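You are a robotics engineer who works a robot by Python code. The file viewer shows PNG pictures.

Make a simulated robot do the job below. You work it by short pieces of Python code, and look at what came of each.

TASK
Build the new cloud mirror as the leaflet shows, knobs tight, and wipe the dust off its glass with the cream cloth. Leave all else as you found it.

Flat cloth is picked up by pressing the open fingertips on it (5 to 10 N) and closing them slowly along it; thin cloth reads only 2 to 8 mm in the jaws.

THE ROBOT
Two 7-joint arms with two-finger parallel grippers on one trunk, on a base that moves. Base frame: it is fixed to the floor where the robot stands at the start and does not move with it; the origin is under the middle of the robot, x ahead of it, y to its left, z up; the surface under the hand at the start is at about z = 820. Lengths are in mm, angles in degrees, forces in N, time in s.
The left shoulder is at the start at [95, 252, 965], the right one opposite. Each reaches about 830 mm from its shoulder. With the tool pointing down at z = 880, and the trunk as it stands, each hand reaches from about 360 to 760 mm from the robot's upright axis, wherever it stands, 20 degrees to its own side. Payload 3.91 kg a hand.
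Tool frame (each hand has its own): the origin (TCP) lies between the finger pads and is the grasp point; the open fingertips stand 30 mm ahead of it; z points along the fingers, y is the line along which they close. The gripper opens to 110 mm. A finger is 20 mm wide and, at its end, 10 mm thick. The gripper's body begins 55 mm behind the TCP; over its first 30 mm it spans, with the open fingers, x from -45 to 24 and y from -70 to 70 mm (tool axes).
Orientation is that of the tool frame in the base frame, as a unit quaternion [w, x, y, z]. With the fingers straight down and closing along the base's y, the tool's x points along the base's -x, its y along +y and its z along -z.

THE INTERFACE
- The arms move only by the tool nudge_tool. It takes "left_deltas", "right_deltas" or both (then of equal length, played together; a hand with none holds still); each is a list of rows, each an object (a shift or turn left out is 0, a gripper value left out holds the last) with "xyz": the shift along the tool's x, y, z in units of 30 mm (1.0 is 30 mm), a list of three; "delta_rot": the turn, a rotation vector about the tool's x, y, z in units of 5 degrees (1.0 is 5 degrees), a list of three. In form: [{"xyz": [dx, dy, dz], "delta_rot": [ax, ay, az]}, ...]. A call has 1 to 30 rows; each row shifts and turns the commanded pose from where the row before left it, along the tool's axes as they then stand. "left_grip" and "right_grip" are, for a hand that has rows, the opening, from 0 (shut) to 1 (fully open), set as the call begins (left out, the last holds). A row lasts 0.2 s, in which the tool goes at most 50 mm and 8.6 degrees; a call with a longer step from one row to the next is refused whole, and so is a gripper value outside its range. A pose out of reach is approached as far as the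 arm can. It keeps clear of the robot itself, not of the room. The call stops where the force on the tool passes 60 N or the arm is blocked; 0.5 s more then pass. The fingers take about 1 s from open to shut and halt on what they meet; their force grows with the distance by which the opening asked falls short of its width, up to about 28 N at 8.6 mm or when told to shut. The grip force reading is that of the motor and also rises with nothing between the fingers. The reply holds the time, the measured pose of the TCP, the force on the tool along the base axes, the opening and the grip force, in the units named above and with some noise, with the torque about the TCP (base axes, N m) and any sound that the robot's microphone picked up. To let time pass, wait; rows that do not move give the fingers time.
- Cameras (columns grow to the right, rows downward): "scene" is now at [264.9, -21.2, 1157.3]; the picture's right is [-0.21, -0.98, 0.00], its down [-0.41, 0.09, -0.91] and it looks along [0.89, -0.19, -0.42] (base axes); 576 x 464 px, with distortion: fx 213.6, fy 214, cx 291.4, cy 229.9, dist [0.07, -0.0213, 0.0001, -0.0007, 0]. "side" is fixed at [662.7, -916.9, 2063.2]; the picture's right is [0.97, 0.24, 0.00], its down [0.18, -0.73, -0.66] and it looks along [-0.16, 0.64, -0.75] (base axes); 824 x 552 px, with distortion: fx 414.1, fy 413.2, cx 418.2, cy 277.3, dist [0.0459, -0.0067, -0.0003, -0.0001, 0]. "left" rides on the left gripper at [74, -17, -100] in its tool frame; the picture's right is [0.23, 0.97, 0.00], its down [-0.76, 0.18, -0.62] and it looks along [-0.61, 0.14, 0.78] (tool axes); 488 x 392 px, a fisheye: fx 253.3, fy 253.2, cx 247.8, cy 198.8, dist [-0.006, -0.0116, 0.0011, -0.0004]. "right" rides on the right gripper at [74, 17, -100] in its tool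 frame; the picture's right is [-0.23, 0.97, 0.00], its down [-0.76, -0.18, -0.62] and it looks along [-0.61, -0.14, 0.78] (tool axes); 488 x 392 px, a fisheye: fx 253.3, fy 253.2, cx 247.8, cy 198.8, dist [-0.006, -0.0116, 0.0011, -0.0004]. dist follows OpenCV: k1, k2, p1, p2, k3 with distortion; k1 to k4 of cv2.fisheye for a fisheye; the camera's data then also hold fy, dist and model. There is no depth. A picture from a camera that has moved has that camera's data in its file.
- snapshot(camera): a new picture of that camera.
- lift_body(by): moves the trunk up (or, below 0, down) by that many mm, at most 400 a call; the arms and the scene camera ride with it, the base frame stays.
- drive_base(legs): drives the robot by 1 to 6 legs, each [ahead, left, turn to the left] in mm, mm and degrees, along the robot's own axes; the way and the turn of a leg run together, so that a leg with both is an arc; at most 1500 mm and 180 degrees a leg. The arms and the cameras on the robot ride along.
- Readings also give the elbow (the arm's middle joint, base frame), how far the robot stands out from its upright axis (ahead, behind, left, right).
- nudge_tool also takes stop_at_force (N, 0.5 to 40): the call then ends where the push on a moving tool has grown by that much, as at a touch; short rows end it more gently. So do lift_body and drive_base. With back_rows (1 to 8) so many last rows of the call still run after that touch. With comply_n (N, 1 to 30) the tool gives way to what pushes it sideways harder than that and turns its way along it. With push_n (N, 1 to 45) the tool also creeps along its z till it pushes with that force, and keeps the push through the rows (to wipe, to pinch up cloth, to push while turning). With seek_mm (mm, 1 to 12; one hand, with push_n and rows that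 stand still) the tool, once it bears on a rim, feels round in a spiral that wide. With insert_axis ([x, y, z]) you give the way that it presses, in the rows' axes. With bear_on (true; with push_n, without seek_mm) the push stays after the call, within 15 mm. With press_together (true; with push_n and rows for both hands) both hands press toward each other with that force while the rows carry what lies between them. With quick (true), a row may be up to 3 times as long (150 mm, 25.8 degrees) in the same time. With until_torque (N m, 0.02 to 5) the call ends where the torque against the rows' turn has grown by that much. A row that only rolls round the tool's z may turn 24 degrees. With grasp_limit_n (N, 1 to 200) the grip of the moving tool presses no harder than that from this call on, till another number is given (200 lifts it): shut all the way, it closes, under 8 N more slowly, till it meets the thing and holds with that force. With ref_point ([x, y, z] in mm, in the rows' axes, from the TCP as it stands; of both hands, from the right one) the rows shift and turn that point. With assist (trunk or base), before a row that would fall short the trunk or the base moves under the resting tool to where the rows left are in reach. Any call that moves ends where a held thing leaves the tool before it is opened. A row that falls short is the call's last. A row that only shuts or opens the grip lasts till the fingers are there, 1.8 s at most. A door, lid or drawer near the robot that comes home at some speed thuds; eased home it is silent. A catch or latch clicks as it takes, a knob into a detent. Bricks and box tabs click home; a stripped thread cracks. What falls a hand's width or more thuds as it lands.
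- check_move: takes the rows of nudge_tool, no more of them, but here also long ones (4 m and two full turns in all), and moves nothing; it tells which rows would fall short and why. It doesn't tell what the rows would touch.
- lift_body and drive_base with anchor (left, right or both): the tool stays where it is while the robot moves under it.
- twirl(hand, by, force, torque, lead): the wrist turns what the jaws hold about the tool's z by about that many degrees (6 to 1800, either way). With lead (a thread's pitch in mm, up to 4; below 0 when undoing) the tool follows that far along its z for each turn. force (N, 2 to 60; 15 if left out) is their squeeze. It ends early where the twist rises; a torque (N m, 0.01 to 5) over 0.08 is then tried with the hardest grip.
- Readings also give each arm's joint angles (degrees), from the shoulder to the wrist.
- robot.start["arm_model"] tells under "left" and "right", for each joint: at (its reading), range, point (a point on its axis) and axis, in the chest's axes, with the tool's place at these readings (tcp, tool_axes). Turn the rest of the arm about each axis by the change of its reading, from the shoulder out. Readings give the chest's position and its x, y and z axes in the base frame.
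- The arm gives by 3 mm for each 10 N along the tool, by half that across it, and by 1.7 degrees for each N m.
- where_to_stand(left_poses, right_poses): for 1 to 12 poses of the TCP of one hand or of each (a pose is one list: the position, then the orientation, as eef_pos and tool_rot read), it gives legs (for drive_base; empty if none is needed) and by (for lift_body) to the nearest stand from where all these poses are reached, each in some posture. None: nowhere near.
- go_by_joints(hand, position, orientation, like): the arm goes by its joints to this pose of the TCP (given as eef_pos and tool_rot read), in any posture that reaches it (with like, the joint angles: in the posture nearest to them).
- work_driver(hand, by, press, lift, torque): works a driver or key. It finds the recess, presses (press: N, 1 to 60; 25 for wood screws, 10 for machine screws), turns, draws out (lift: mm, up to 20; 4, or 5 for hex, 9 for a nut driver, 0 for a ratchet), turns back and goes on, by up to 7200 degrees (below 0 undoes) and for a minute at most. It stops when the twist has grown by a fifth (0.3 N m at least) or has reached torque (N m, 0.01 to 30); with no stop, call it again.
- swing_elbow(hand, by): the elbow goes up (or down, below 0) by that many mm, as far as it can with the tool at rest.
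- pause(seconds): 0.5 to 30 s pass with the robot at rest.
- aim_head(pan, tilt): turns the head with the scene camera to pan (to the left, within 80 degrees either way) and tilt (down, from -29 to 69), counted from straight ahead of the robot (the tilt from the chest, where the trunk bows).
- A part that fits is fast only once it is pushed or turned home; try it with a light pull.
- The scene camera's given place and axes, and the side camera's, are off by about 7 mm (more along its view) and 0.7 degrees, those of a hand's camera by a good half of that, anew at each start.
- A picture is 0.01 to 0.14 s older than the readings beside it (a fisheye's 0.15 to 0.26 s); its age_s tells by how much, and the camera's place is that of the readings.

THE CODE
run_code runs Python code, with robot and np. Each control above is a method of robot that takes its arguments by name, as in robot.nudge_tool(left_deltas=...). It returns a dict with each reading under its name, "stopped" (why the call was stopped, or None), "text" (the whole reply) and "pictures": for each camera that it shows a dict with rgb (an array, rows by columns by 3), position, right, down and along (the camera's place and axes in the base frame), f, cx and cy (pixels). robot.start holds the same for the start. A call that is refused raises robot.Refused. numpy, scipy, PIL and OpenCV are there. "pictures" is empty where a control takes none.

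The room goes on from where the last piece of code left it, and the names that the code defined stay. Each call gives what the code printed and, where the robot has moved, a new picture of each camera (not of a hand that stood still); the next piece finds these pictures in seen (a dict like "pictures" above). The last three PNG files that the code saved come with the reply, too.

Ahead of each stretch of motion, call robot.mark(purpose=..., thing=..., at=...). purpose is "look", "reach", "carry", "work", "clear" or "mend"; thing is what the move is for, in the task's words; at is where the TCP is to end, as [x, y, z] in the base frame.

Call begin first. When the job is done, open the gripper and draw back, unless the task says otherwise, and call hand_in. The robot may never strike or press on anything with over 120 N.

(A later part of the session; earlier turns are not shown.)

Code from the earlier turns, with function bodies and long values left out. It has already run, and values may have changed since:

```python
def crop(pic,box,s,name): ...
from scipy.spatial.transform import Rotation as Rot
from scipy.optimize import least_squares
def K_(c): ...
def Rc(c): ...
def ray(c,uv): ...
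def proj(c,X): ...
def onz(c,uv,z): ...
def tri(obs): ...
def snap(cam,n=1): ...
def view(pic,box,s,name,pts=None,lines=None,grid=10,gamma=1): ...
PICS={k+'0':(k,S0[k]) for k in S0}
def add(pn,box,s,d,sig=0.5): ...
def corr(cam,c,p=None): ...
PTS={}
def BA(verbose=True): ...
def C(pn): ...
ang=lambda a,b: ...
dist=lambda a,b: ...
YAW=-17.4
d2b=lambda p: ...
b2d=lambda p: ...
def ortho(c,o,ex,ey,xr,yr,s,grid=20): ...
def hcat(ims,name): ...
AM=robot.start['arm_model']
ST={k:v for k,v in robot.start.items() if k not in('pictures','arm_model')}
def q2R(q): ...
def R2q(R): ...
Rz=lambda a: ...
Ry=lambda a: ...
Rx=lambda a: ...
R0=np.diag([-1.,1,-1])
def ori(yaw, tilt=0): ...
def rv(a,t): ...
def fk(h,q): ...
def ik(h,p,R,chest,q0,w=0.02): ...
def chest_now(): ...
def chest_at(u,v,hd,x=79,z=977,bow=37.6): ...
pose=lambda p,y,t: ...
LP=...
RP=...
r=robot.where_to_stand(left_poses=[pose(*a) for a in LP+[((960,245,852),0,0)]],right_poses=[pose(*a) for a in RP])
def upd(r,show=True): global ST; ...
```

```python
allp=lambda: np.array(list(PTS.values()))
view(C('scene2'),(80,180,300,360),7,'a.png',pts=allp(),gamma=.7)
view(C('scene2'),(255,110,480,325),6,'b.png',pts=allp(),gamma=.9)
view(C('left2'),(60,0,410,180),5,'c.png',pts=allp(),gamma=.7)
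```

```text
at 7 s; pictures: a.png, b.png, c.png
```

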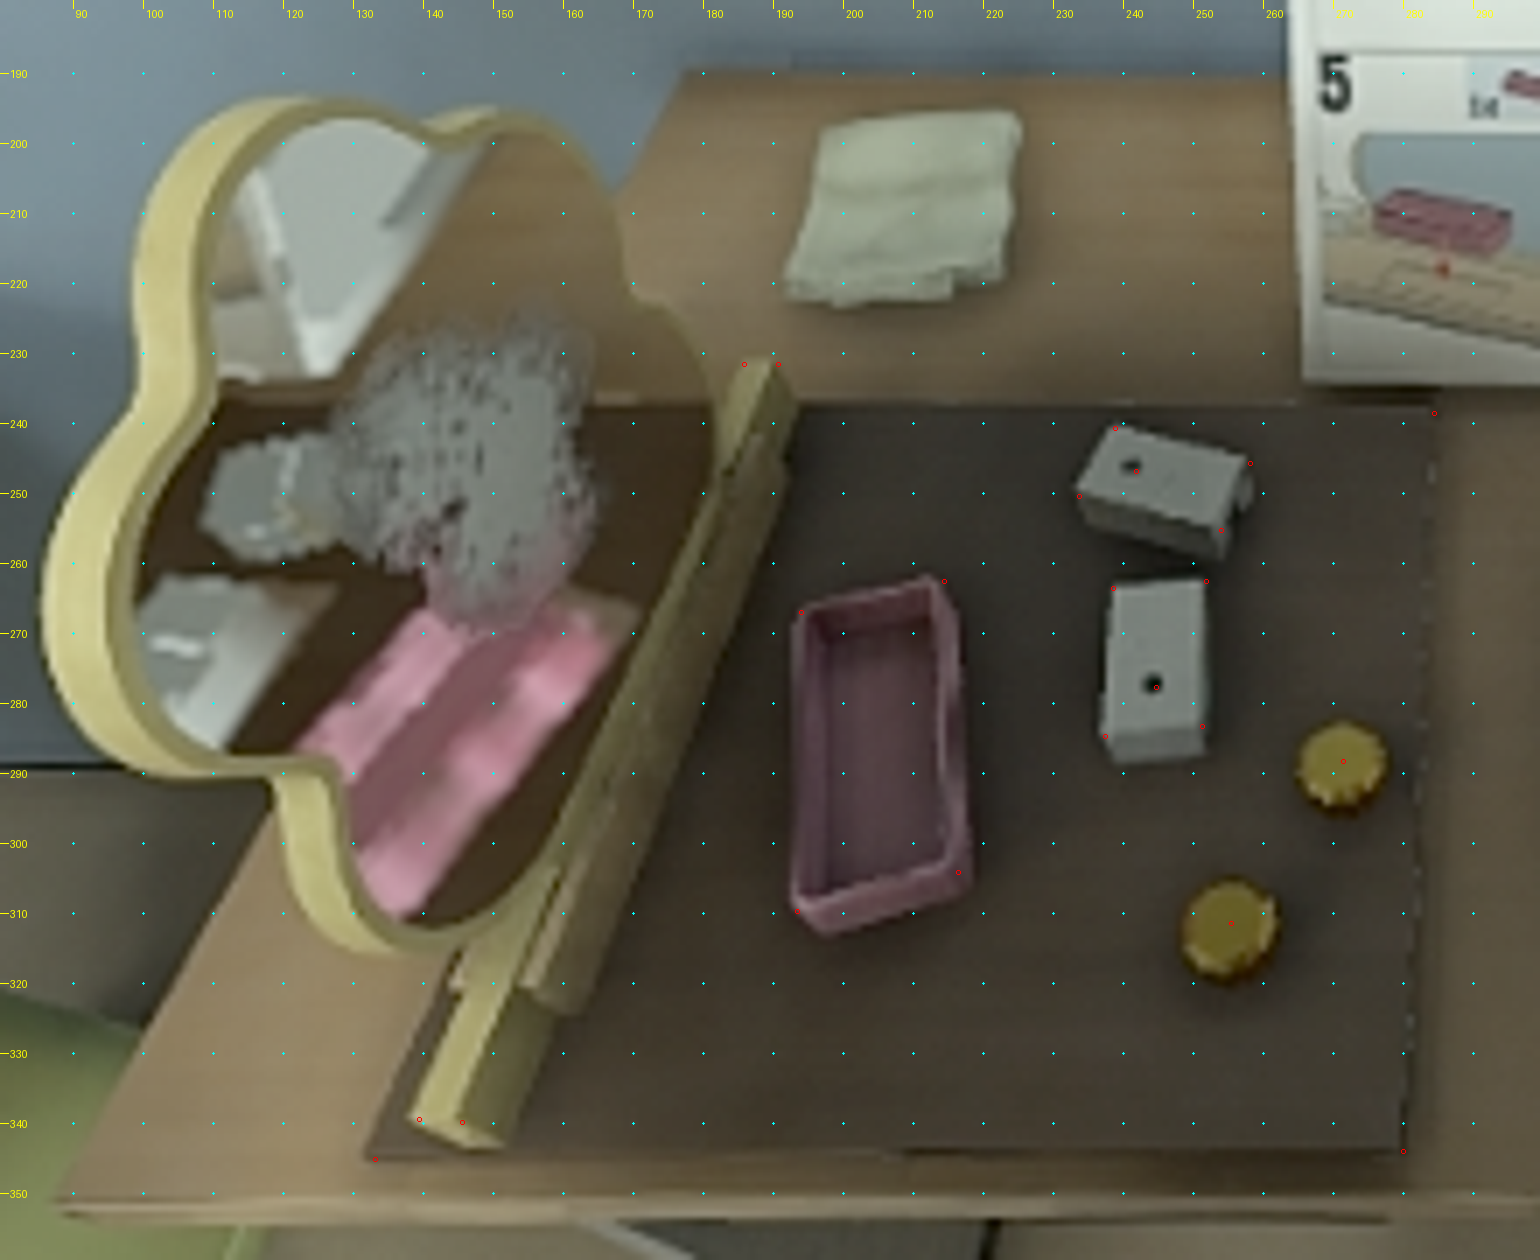

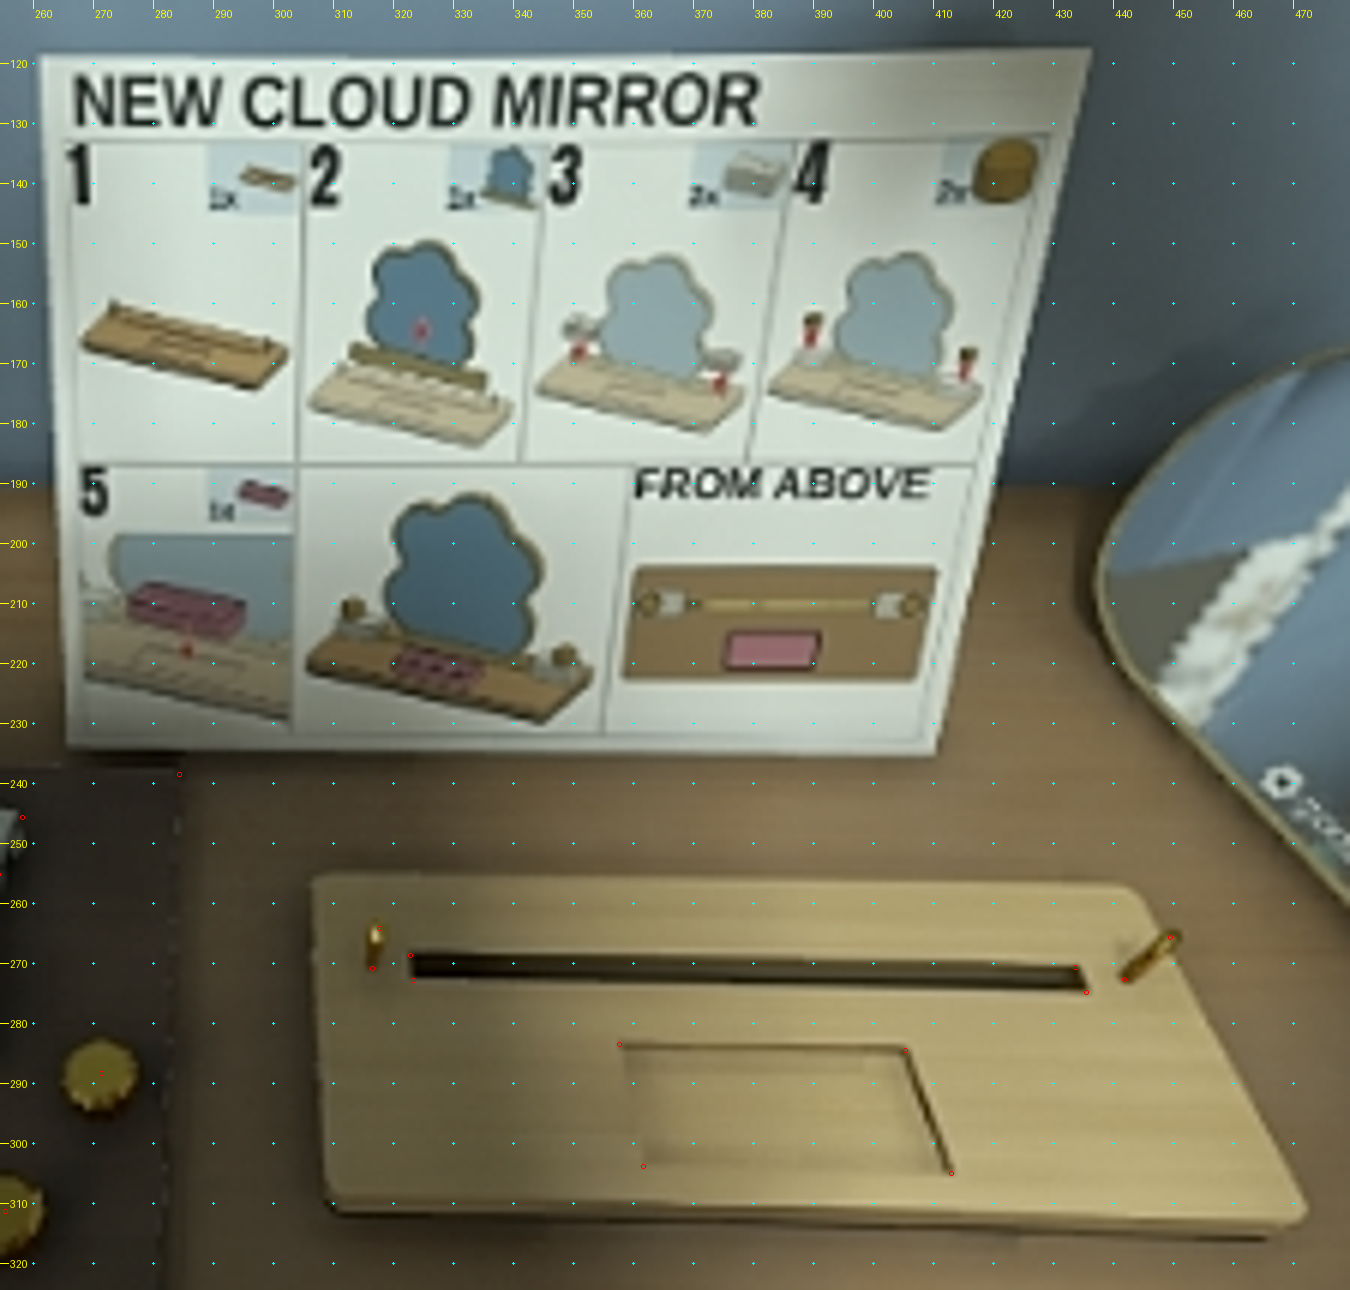

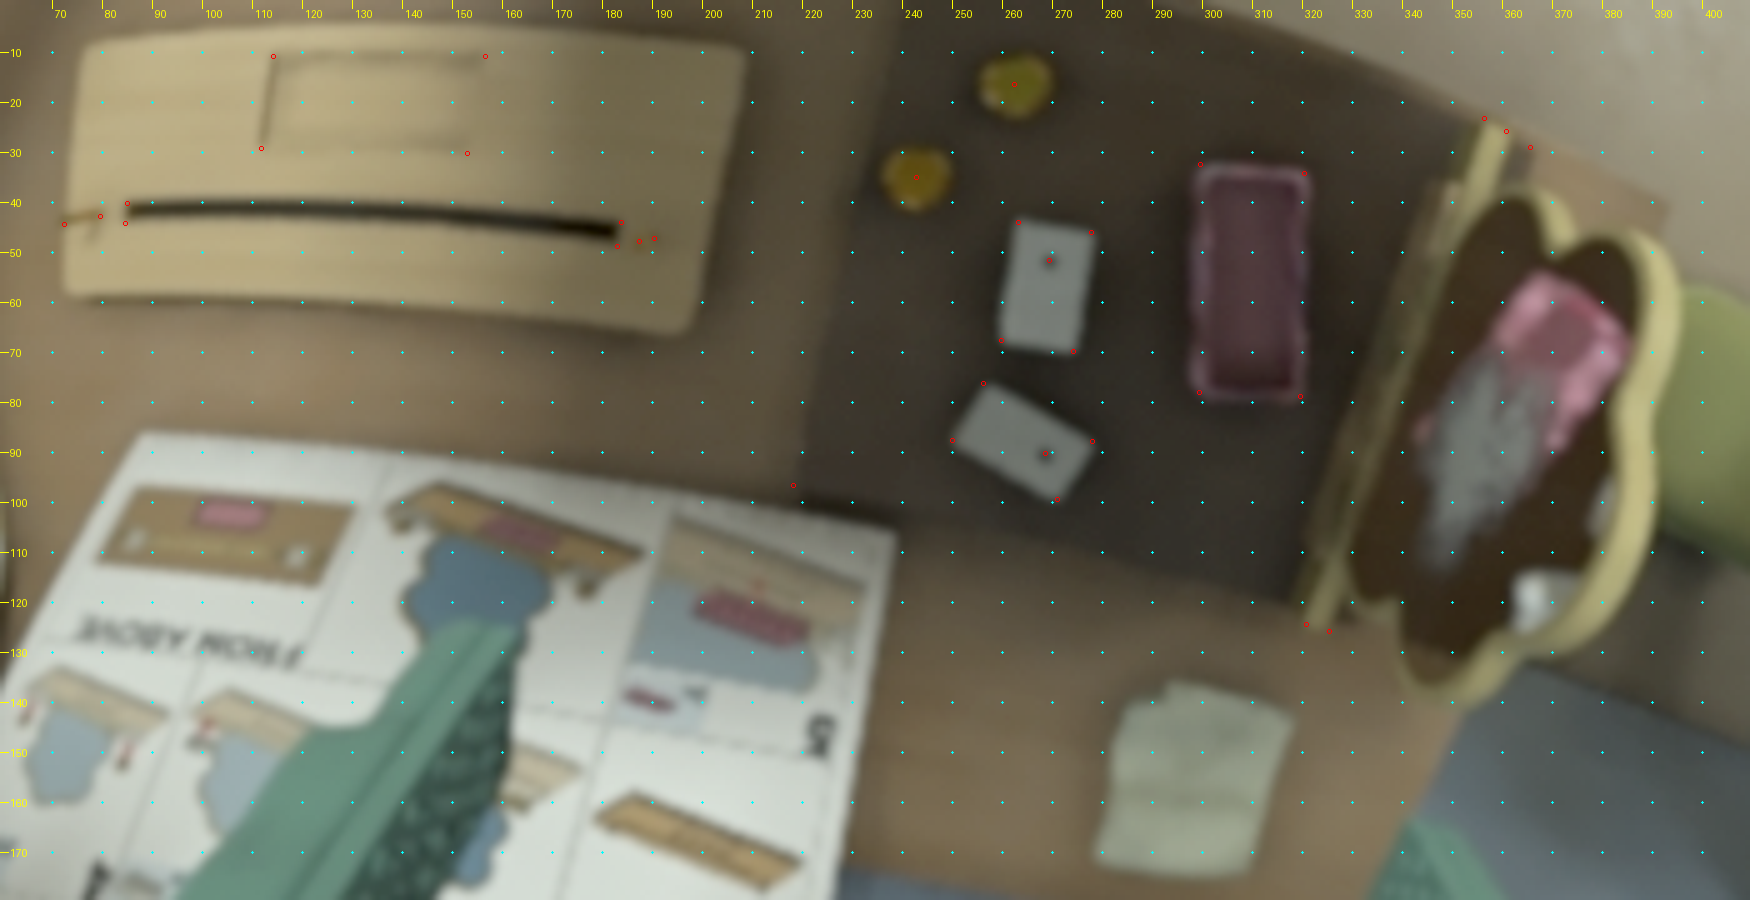

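```python
add('scene2',(80,180),7,dict(h1=(1152,684),h2=(1131,466),c1FL=(1112,584),c1FR=(1204,578),c1NL=(1099,733),c1NR=(1201,723),c2a=(1076,491),c2b=(1114,424),c2c=(1248,459),c2d=(1217,527),kA=(1227,924),kB=(1342,761),fNL=(409,1117),fNR=(457,1121),fFL=(738,360),fFR=(772,360),mNL=(364,1157),mNR=(1403,1149)))
add('scene2',(255,110),6,dict(sFL=(409,953),sNL=(412,979),sFR=(1079,965),sNR=(1089,991),rFL=(619,1043),rFR=(907,1047),rNR=(954,1173),rNL=(643,1166),stLt=(376,928),stRt=(1173,936),stRb=(1124,977)))
add('left2',(60,0),5,dict(kA=(1016,86),kB=(916,178),h1=(1049,261),h2=(1045,455),c1NR=(1016,216),c1NL=(1098,230),c1FL=(1077,355),c1FR=(997,343),c2d=(985,380),c2a=(1097,440),c2b=(1058,504),c2c=(947,441),stRt=(64,221),stRb=(100,215),sNL=(621,220),sFL=(617,243),sNR=(127,203),sFR=(125,220)),0.7)
BA(False)
for n in PTS: print(n,b2d(PTS[n]).round(1),end='; ')
view(C('scene1'),(430,215,576,375),5,'a.png')
view(C('right1'),(0,70,150,250),5,'b.png')
view(C('right2'),(40,15,220,210),5,'c.png')
```

```text
left0 rms 0.45 []
left2 rms 0.43 []
right0 rms 0.19 []
scene0 rms 0.24 []
scene2 rms 0.16 []
side0 rms 0.25 []
scene [-4.9   5.99  5.75  0.08 -0.19 -0.27] +- [2.05 2.38 1.87 0.19 0.17 0.12]
side [-0.93 -1.71 -0.52  0.26  0.11 -0.34] +- [3.57 3.77 3.9  0.17 0.16 0.19]
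left [-1.12  3.13 -4.96 -0.21 -0.27  0.02] +- [1.89 2.06 2.18 0.2  0.19 0.13]
right [-0.53  0.89  3.26 -0.21 -0.22 -0.07] +- [1.73 1.71 1.87 0.19 0.18 0.13]
c1FL [746.1 114.1 851.9]; c1FR [749.   80.7 851.9]; c1NL [688.5 107.7 852. ]; c1NR [692.1  74.4 852. ]; c2a [785.7 133.8 851.9]; c2b [818.3 125.6 851.9]; c2c [801.4  70.5 851.9]; c2d [770.5  78.4 851.9]; fFL [845.1 275.4 857.2]; fFR [845.1 262.2 857.2]; fNL [574.8 273.5 857.2]; fNR [573.7 260.9 857.2]; h1 [706.9  92.7 851.9]; h2 [797.5 114.3 851.9]; kA [629.4  58.4 846. ]; kB [682.6  27.1 846.1]; mFR [846.9   1.9 824.9]; mNL [572.2 301.6 824.9]; mNR [571.8   2.6 824.9]; rFL [ 699.1 -179.5  841.8]; rFR [ 699.  -291.2  841.7]; rNL [ 650.2 -178.7  841.8]; rNR [ 650.1 -291.1  841.7]; sFL [738.  -99.7 841.8]; sFR [ 737.  -371.9  841.8]; sNL [726.1 -99.9 841.7]; sNR [ 725.9 -371.5  841.7]; stLb [731.9 -83.3 841.8]; stLt [730.5 -82.7 875.5]; stRb [ 732.2 -388.8  841.7]; stRt [ 731.6 -388.3  875.5]; tFL [736.1 221.6 852. ]; tFR [748.8 175.  852. ]; tNL [632.  190.6 852.1]; tNR [643.5 144.7 852. ];
at 7 s; pictures: a.png, b.png, c.png
```

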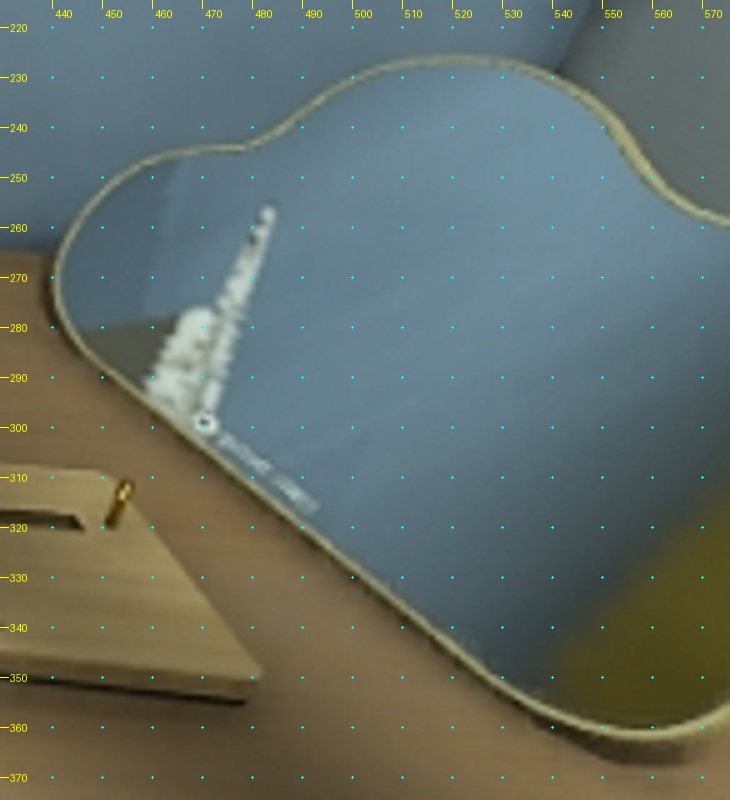

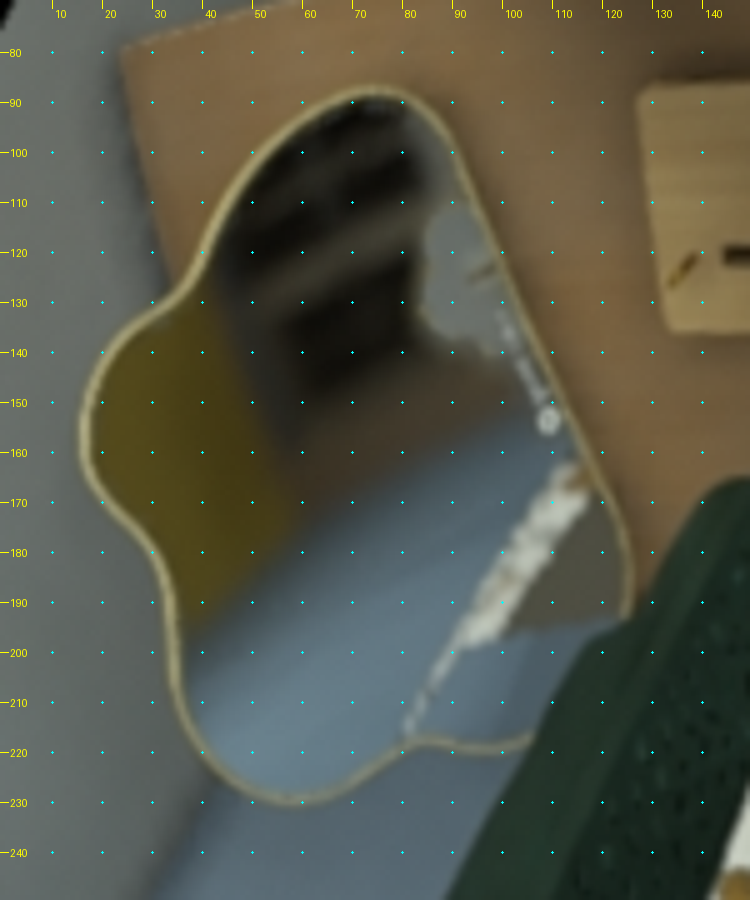

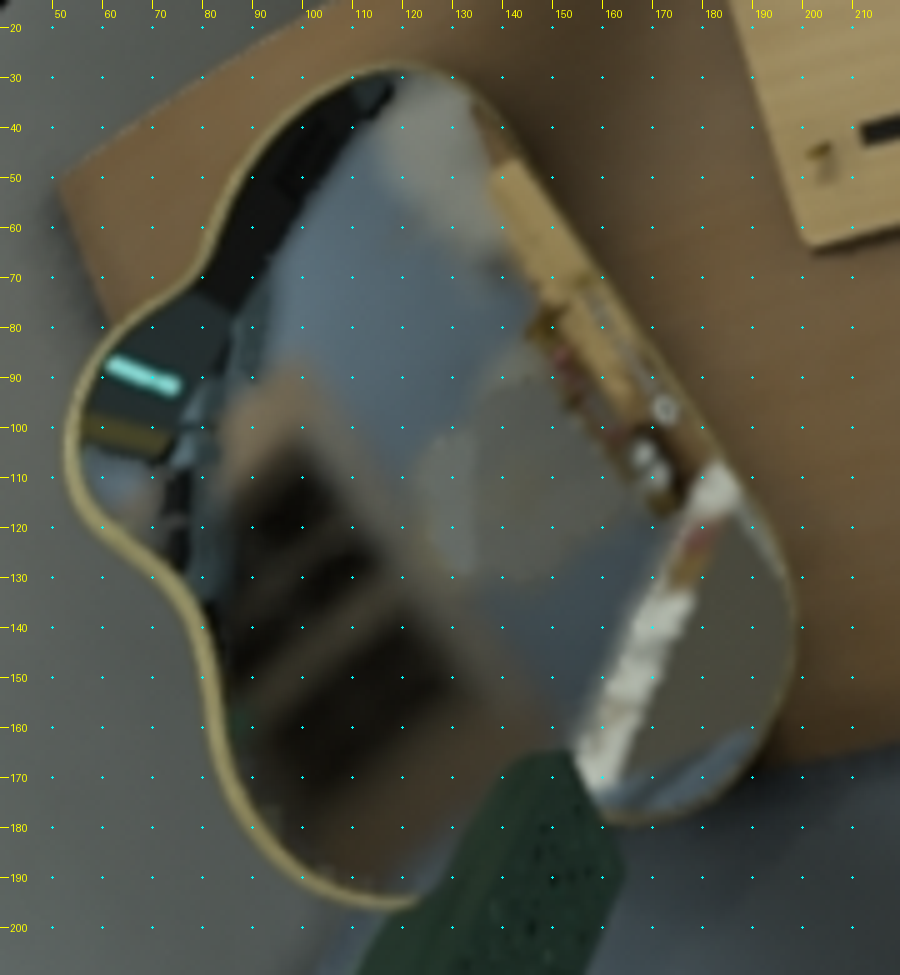

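```python
px=lambda box,s,x,y:(x/s+box[0]-.5,y/s+box[1]-.5)
s1=lambda x,y:(C('scene1'),px((430,215),5,x,y)); r1=lambda x,y:(C('right1'),px((0,70),5,x,y)); r2=lambda x,y:(C('right2'),px((40,15),5,x,y))
OM=[]
for o in [[s1(205,423),r1(548,419),r2(666,408)],[r1(185,298),r2(195,280)],[s1(665,195),r1(155,550),r2(180,590)]]:
    X,e=tri(o); OM.append(b2d(X)); print(b2d(X),e)
n=np.cross(OM[1]-OM[0],OM[2]-OM[0]); n/=np.linalg.norm(n); n*=np.sign(n[1]); OMN=n; print(n,[(z,round(OM[0][1]-(n[0]*(730-OM[0][0])+n[2]*(z-OM[0][2]))/n[1])) for z in (850,970,1080)])
def cur(h): return np.array(ST[h+'_eef_pos'],float),q2R(ST[h+'_tool_rot'])
CMD={}
def dense(start,wps,blend=0.35):
    P=[start]+list(wps); out=[]
    def lerp(a,b,t): return a[0]+(b[0]-a[0])*t, Rot.from_rotvec(t*Rot.from_matrix(b[1]@a[1].T).as_rotvec()).as_matrix()@a[1]
    bl=blend if hasattr(blend,'__len__') else [blend]*len(P)
    a=P[0]
    for i in range(1,len(P)):
        if i<len(P)-1:
            b=bl[i-1]; b=b if hasattr(b,'__len__') else (b,b)
            e=lerp(P[i],P[i-1],b[0]); g=lerp(P[i],P[i+1],b[1])
            out+=[lerp(a,e,t) for t in np.linspace(0,1,12,endpoint=False)]
            out+=[lerp(lerp(e,P[i],t),lerp(P[i],g,t),t) for t in np.linspace(0,1,16,endpoint=False)]; a=g
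        else: out+=[lerp(a,P[i],t) for t in np.linspace(0,1,13)]
    return out,lerp
def plan(start,wps,vmm=40,vdeg=7.8,n=None,blend=.35,ease=1.5):
    Pn,lerp=dense(start,wps,blend)
    c=np.r_[0,np.cumsum([max(np.linalg.norm(b[0]-a[0])/vmm,np.degrees(Rot.from_matrix(b[1]@a[1].T).magnitude())/vdeg)+1e-9 for a,b in zip(Pn,Pn[1:])])]
    def W(n):
        k=np.arange(n)+.5; return np.minimum(1,np.minimum(k,n-k)/ease+.15) if ease else np.ones(n)
    if n is None:
        n=1
        while W(n).sum()<c[-1]-1e-6: n+=1
    w=W(n); s=np.cumsum(w)/w.sum()*c[-1]; out=[]
    for x in s:
        i=min(max(np.searchsorted(c,x)-1,0),len(Pn)-2); out.append(lerp(Pn[i],Pn[i+1],min(1,(x-c[i])/(c[i+1]-c[i]))))
    return out
def rows(start,poses):
    out=[];p,R=start
    for p2,R2 in poses:
        out.append({'xyz':(R.T@(p2-p)/30).tolist(),'delta_rot':(np.degrees(Rot.from_matrix(R.T@R2).as_rotvec())/5).tolist()}); p,R=p2,R2
    return out
W_=lambda p,y,t=0:(d2b(p),ori(y,t))
def ypr(R):
    a=Rot.from_matrix(Rz(-YAW)@R@R0).as_euler('ZYX',degrees=True); return np.array([a[0],-a[1],a[2]])
def stat(*hs):
    for h in hs or ('left','right'):
        p,R=cur(h); print(h,'uvz',b2d(p).round(1),'yaw,tilt,roll',ypr(R).round(2),'F',b2d(ST[h+'_force']).round(1),'T',b2d(ST[h+'_torque']).round(2),'open',ST[h+'_opening'],ST[h+'_grasp_force'],'q',np.round(ST[h+'_joint angles']),'elbow',b2d(ST[h+'_elbow']).round())
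KNOWN=set(robot.start.keys())
def extra(r):
    print('t',r.get('time'),'stopped:',r.get('stopped'),{k:v for k,v in r.items() if k not in KNOWN})
def go(left=None,right=None,lg=None,rg=None,check=False,hold=0,vmm=40,vdeg=7.8,blend=.35,ease=1.5,frm=None,**kw):
    H={h:w for h,w in (('left',left),('right',right)) if w is not None}
    S={h:(CMD[h] if frm=='cmd' else cur(h)) for h in H}
    n=max(len(plan(S[h],H[h],vmm,vdeg,None,blend,ease)) for h in H)
    A={h+'_deltas':rows(S[h],plan(S[h],H[h],vmm,vdeg,n,blend,ease))+[{'xyz':[0,0,0]}]*hold for h in H}
    if check:
        r=robot.check_move(**A); print(n,'rows:',r['text']); return r
    if lg is not None: A['left_grip']=lg/110
    if rg is not None: A['right_grip']=rg/110
    r=upd(robot.nudge_tool(**A,**kw),False)
    for h in H: CMD[h]=H[h][-1]
    print(n,'rows',end=' '); extra(r); stat(*H); return r
LW=[W_((725,165,1255),90,-7),W_((692,268,1135),180,-15)]
RW=[W_((700,-380,1150),22,12),W_((620,-430,960),45,30)]
go(LW,RW,check=True)
```

```text
[ 831.77 -501.51  841.82] [[0.5, -0.2], [0.5, -0.4], [-0.1, 0.3]]
[ 672.61 -621.92  985.7 ] [[0.2, 0.0], [-0.3, -0.0]]
[ 779.95 -633.08 1056.13] [[4.3, 0.4], [1.1, 1.8], [1.4, -1.1]]
[-0.22  0.85  0.47] [(850, -532), (970, -598), (1080, -659)]
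25 rows: every row is in reach
at 7 s; pictures: scene, side
```

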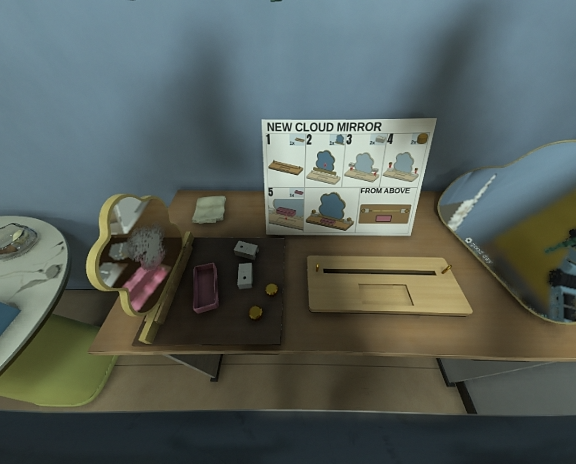

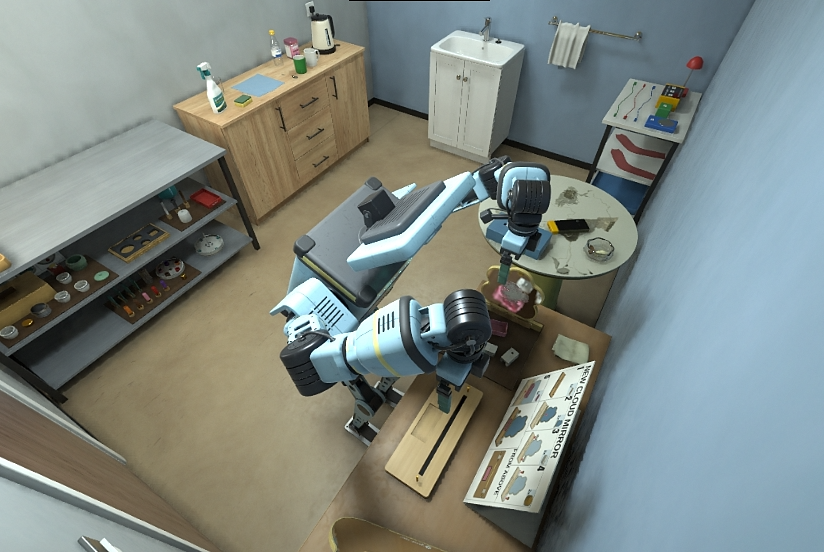

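```python
robot.mark(purpose='reach',thing='new cloud mirror',at=d2b([713,268,1060]).round().tolist())
go(LW,RW,lg=60)
for k in ['scene','right','left']: PICS[k+'3']=(k,snap(k,4))
view(C('left3'),(100,0,400,260),5,'a.png',pts=allp(),gamma=.8)
view(C('right3'),(100,80,400,280),5,'b.png',pts=allp(),gamma=.8)
```

```text
25 rows t 12.1 stopped: None {"left joints allow a turn about the tool's z of": [230.0, -110.0], "right joints allow a turn about the tool's z of": [190.0, -150.0]}
left uvz [ 692.2  269.5 1132.8] yaw,tilt,roll [179.99 -14.87  -0.07] F [ 0.  -0.4 -0.7] T [-0.02 -0.05 -0.03] open 60.3 0.0 q [ 151.   66. -102.  126.  -78.   92.   59.] elbow [ 470.  516. 1255.]
right uvz [ 618.8 -431.   958.2] yaw,tilt,roll [45.45 30.01 -0.45] F [-0.7 -0.7 -1. ] T [ 0.04 -0.02 -0.04] open 109.9 0.1 q [-34.  68.  57. 134.  90. -68. -22.] elbow [ 260. -598. 1097.]
at 12 s; pictures: scene, right, left, side, a.png, b.png
```

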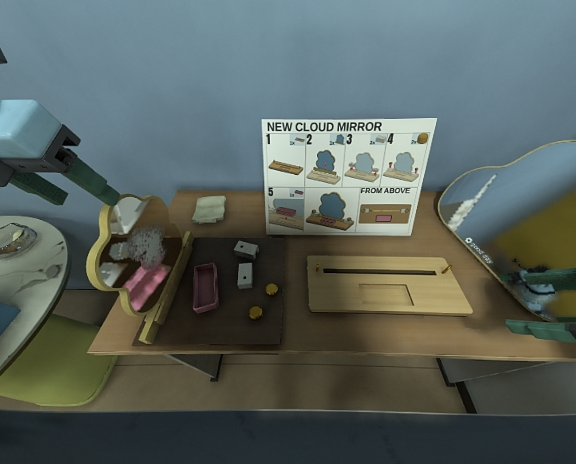

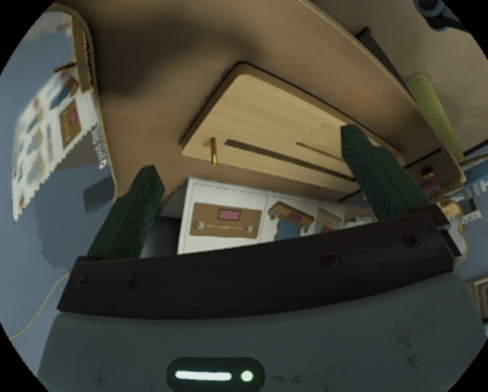

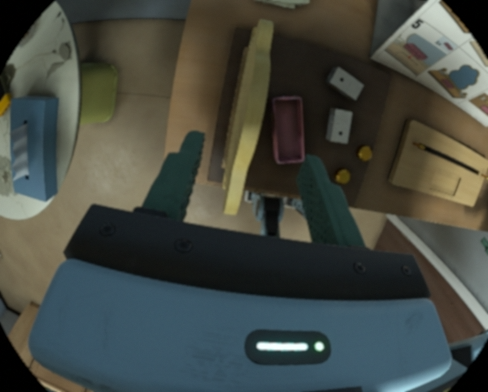

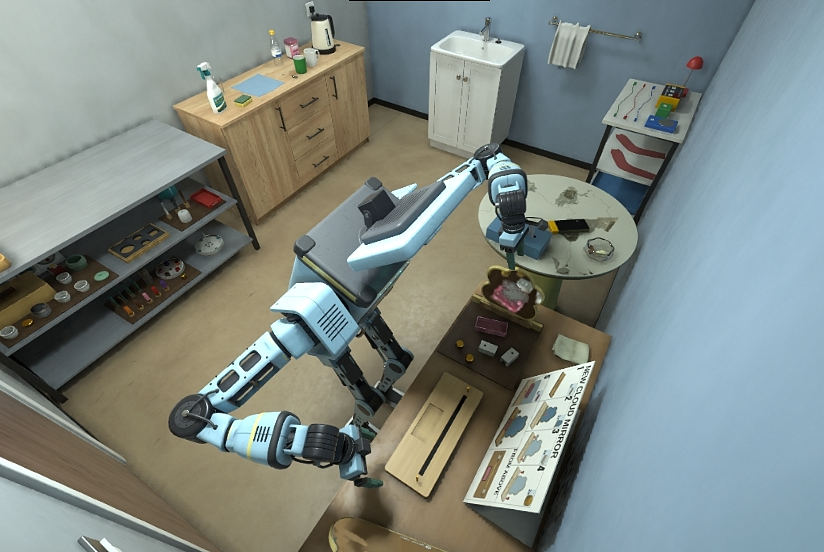

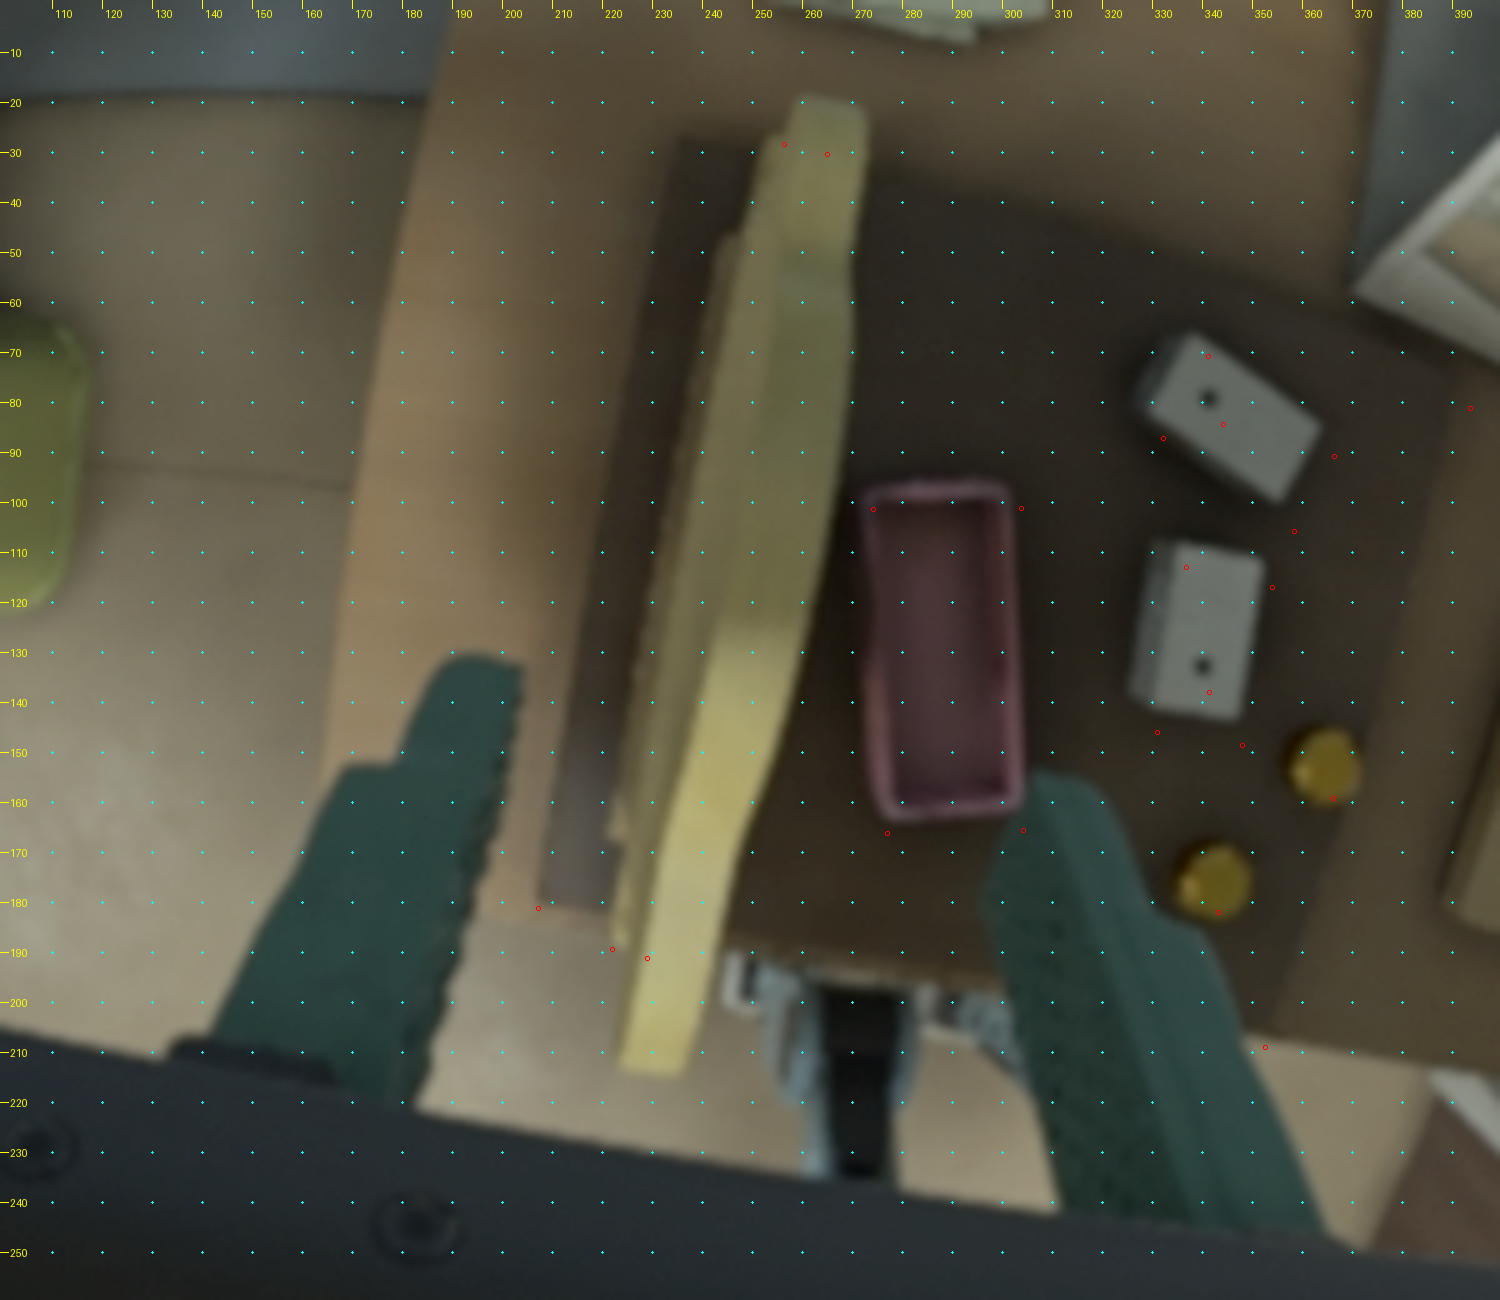

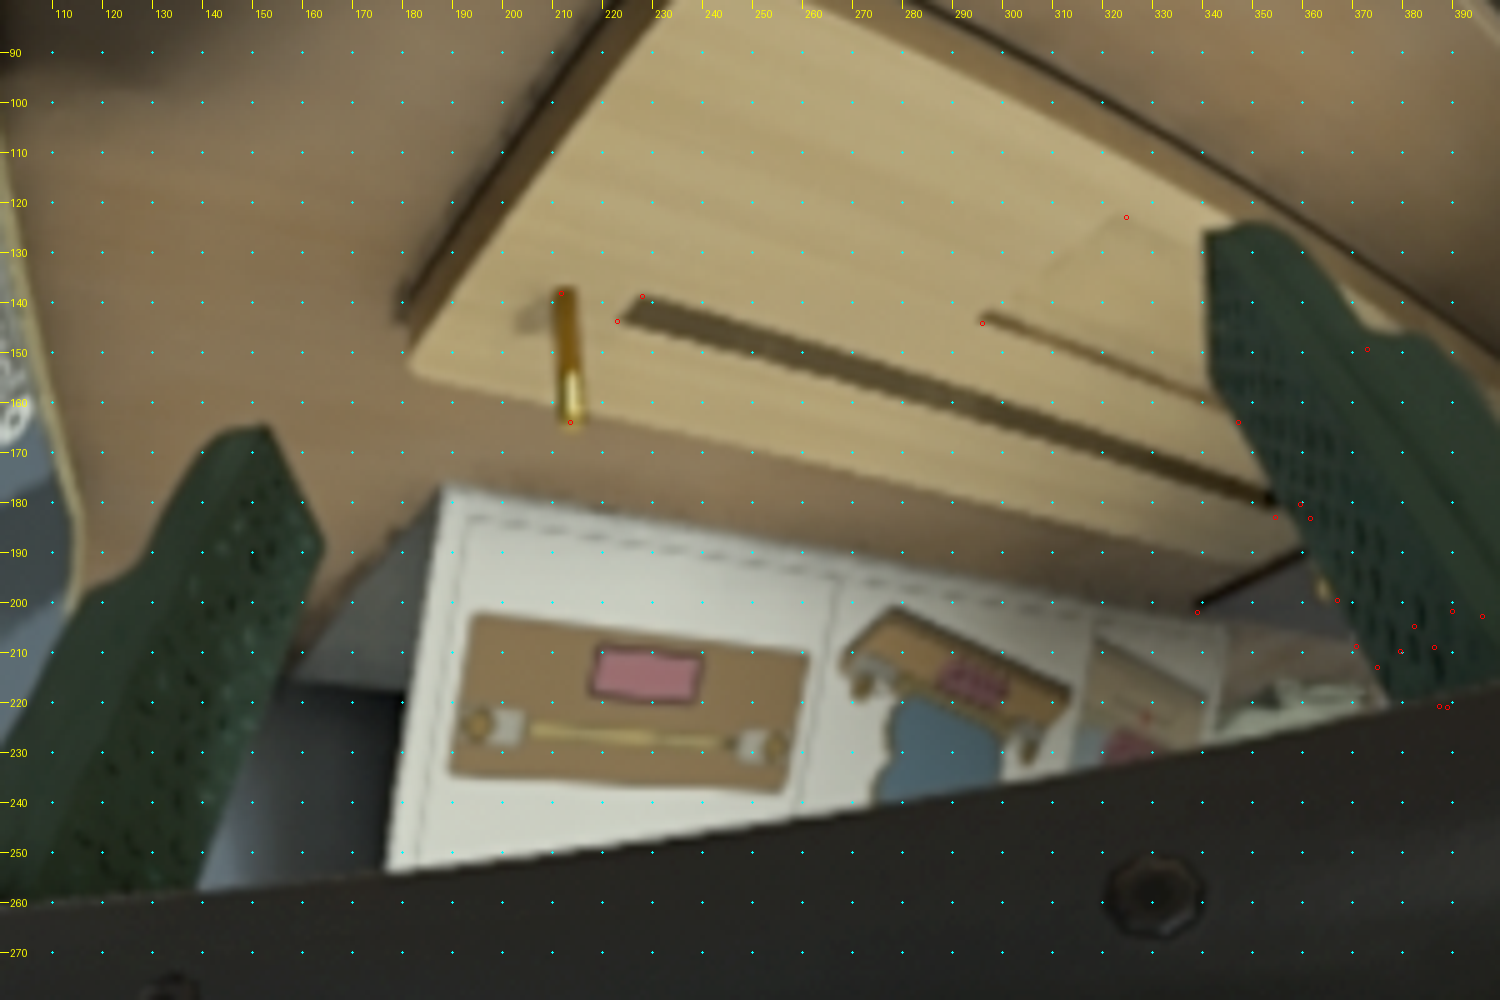

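```python
add('left3',(100,0),5,dict(h1=(1203,666),h2=(1209,398),c2a=(1144,412),c2b=(1191,331),c2c=(1324,426),c2d=(1283,505),c1FL=(1176,540),c1FR=(1266,558),c1NR=(1239,722),c1NL=(1149,708),kA=(1215,881),kB=(1327,766),mNL=(536,901),tFL=(859,487),tFR=(1010,480),tNR=(1025,808),tNL=(883,825)),0.6)
add('right3',(100,80),5,dict(sNR=(641,293),sFR=(618,320),stRb=(566,293),stRt=(574,424),rFR=(976,319),rNR=(1121,212),mFR=(1193,607),stLt=(1325,594)),0.5)
BA(False)
for n in PTS: print(n,b2d(PTS[n]).round(1),end='; ')
def toolpose(pn):
    cam,c=PICS[pn]; return c
def tips(h,op=None,pose=None):
    p,R=pose or cur(h); o=(ST[h+'_opening'] if op is None else op)/2
    return [[p+R@np.array(a) for a in [(10,s*o,-20),(10,s*o,30),(-10,s*o,30),(-10,s*o,-20)]] for s in (1,-1)]
view(C('left3'),(100,0,488,260),4,'a.png',pts=allp(),lines=tips('left'),gamma=.8)
view(C('right3'),(100,80,400,280),5,'b.png',pts=allp(),lines=tips('right'),gamma=.8)
for h in ['left','right']:
    p,R=cur(h); c=PICS[h+'3'][1]; print(R.T@(c['position']-p),(Rc(c)@R).round(4).tolist())
    print([robot.snapshot(camera=h)['pictures'][h]['position'] for i in range(3)])
```

```text
left0 rms 0.43 []
left2 rms 0.42 []
left3 rms 0.55 []
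right0 rms 0.23 []
right3 rms 0.29 []
scene0 rms 0.29 []
scene2 rms 0.22 []
side0 rms 0.31 []
scene [-5.16  4.54  6.99  0.13 -0.42 -0.16] +- [1.49 1.99 1.51 0.18 0.15 0.1 ]
side [-0.78 -1.87  0.62  0.28  0.25 -0.42] +- [3.57 3.77 3.51 0.16 0.15 0.17]
left [-1.2   7.71 -3.72 -0.15 -0.18  0.31] +- [1.3  1.72 1.69 0.2  0.14 0.11]
right [-0.52  1.58  4.51 -0.44  0.05  0.06] +- [1.24 1.54 1.52 0.16 0.13 0.11]
c1FL [749.3 117.3 851.9]; c1FR [752.5  83.7 851.9]; c1NL [691.3 110.7 852. ]; c1NR [695.   76.9 852. ]; c2a [788.8 137.7 851.8]; c2b [821.4 129.2 851.9]; c2c [805.   73.8 851.9]; c2d [773.5  81.7 851.9]; fFL [848.  278.9 857.9]; fFR [848.1 265.7 857.9]; fNL [577.2 276.5 857.9]; fNR [576.1 263.9 857.9]; h1 [710.   95.6 851.9]; h2 [800.7 117.8 851.9]; kA [633.2  61.2 844.9]; kB [686.3  30.1 845. ]; mFR [849.2   4.7 826.2]; mNL [573.5 303.4 826.3]; mNR [574.    5.  826.1]; rFL [ 701.8 -176.8  841.5]; rFR [ 701.6 -288.5  841.4]; rNL [ 652.9 -176.1  841.5]; rNR [ 652.5 -288.3  841.4]; sFL [740.9 -97.  841.5]; sFR [ 739.5 -368.6  841.5]; sNL [729.  -97.2 841.5]; sNR [ 728.4 -368.5  841.4]; stLb [734.7 -80.6 841.5]; stLt [733.8 -80.5 875.3]; stRb [ 734.5 -385.   841.5]; stRt [ 734.  -384.7  875.6]; tFL [738.2 224.9 853.2]; tFR [752.  178.3 853.2]; tNL [632.4 192.4 853.3]; tNR [646.3 146.4 853.2]; [  74.4   -15.91 -100.97] [[0.2276, 0.9738, -0.0003], [-0.7611, 0.1777, -0.6238], [-0.6074, 0.1422, 0.7816]]
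[array([ 789.7,   51.5, 1249.5]), array([ 789.7,   51.5, 1249.5]), array([ 789.7,   51.5, 1249.5])]
[  72.52   18.33 -101.16] [[-0.2266, 0.974, 0.0006], [-0.761, -0.1767, -0.6242], [-0.6079, -0.1419, 0.7812]]
[array([ 352.6, -632.7, 1009.4]), array([ 352.6, -632.7, 1009.4]), array([ 352.6, -632.7, 1009.4])]
at 12 s; pictures: a.png, b.png
```

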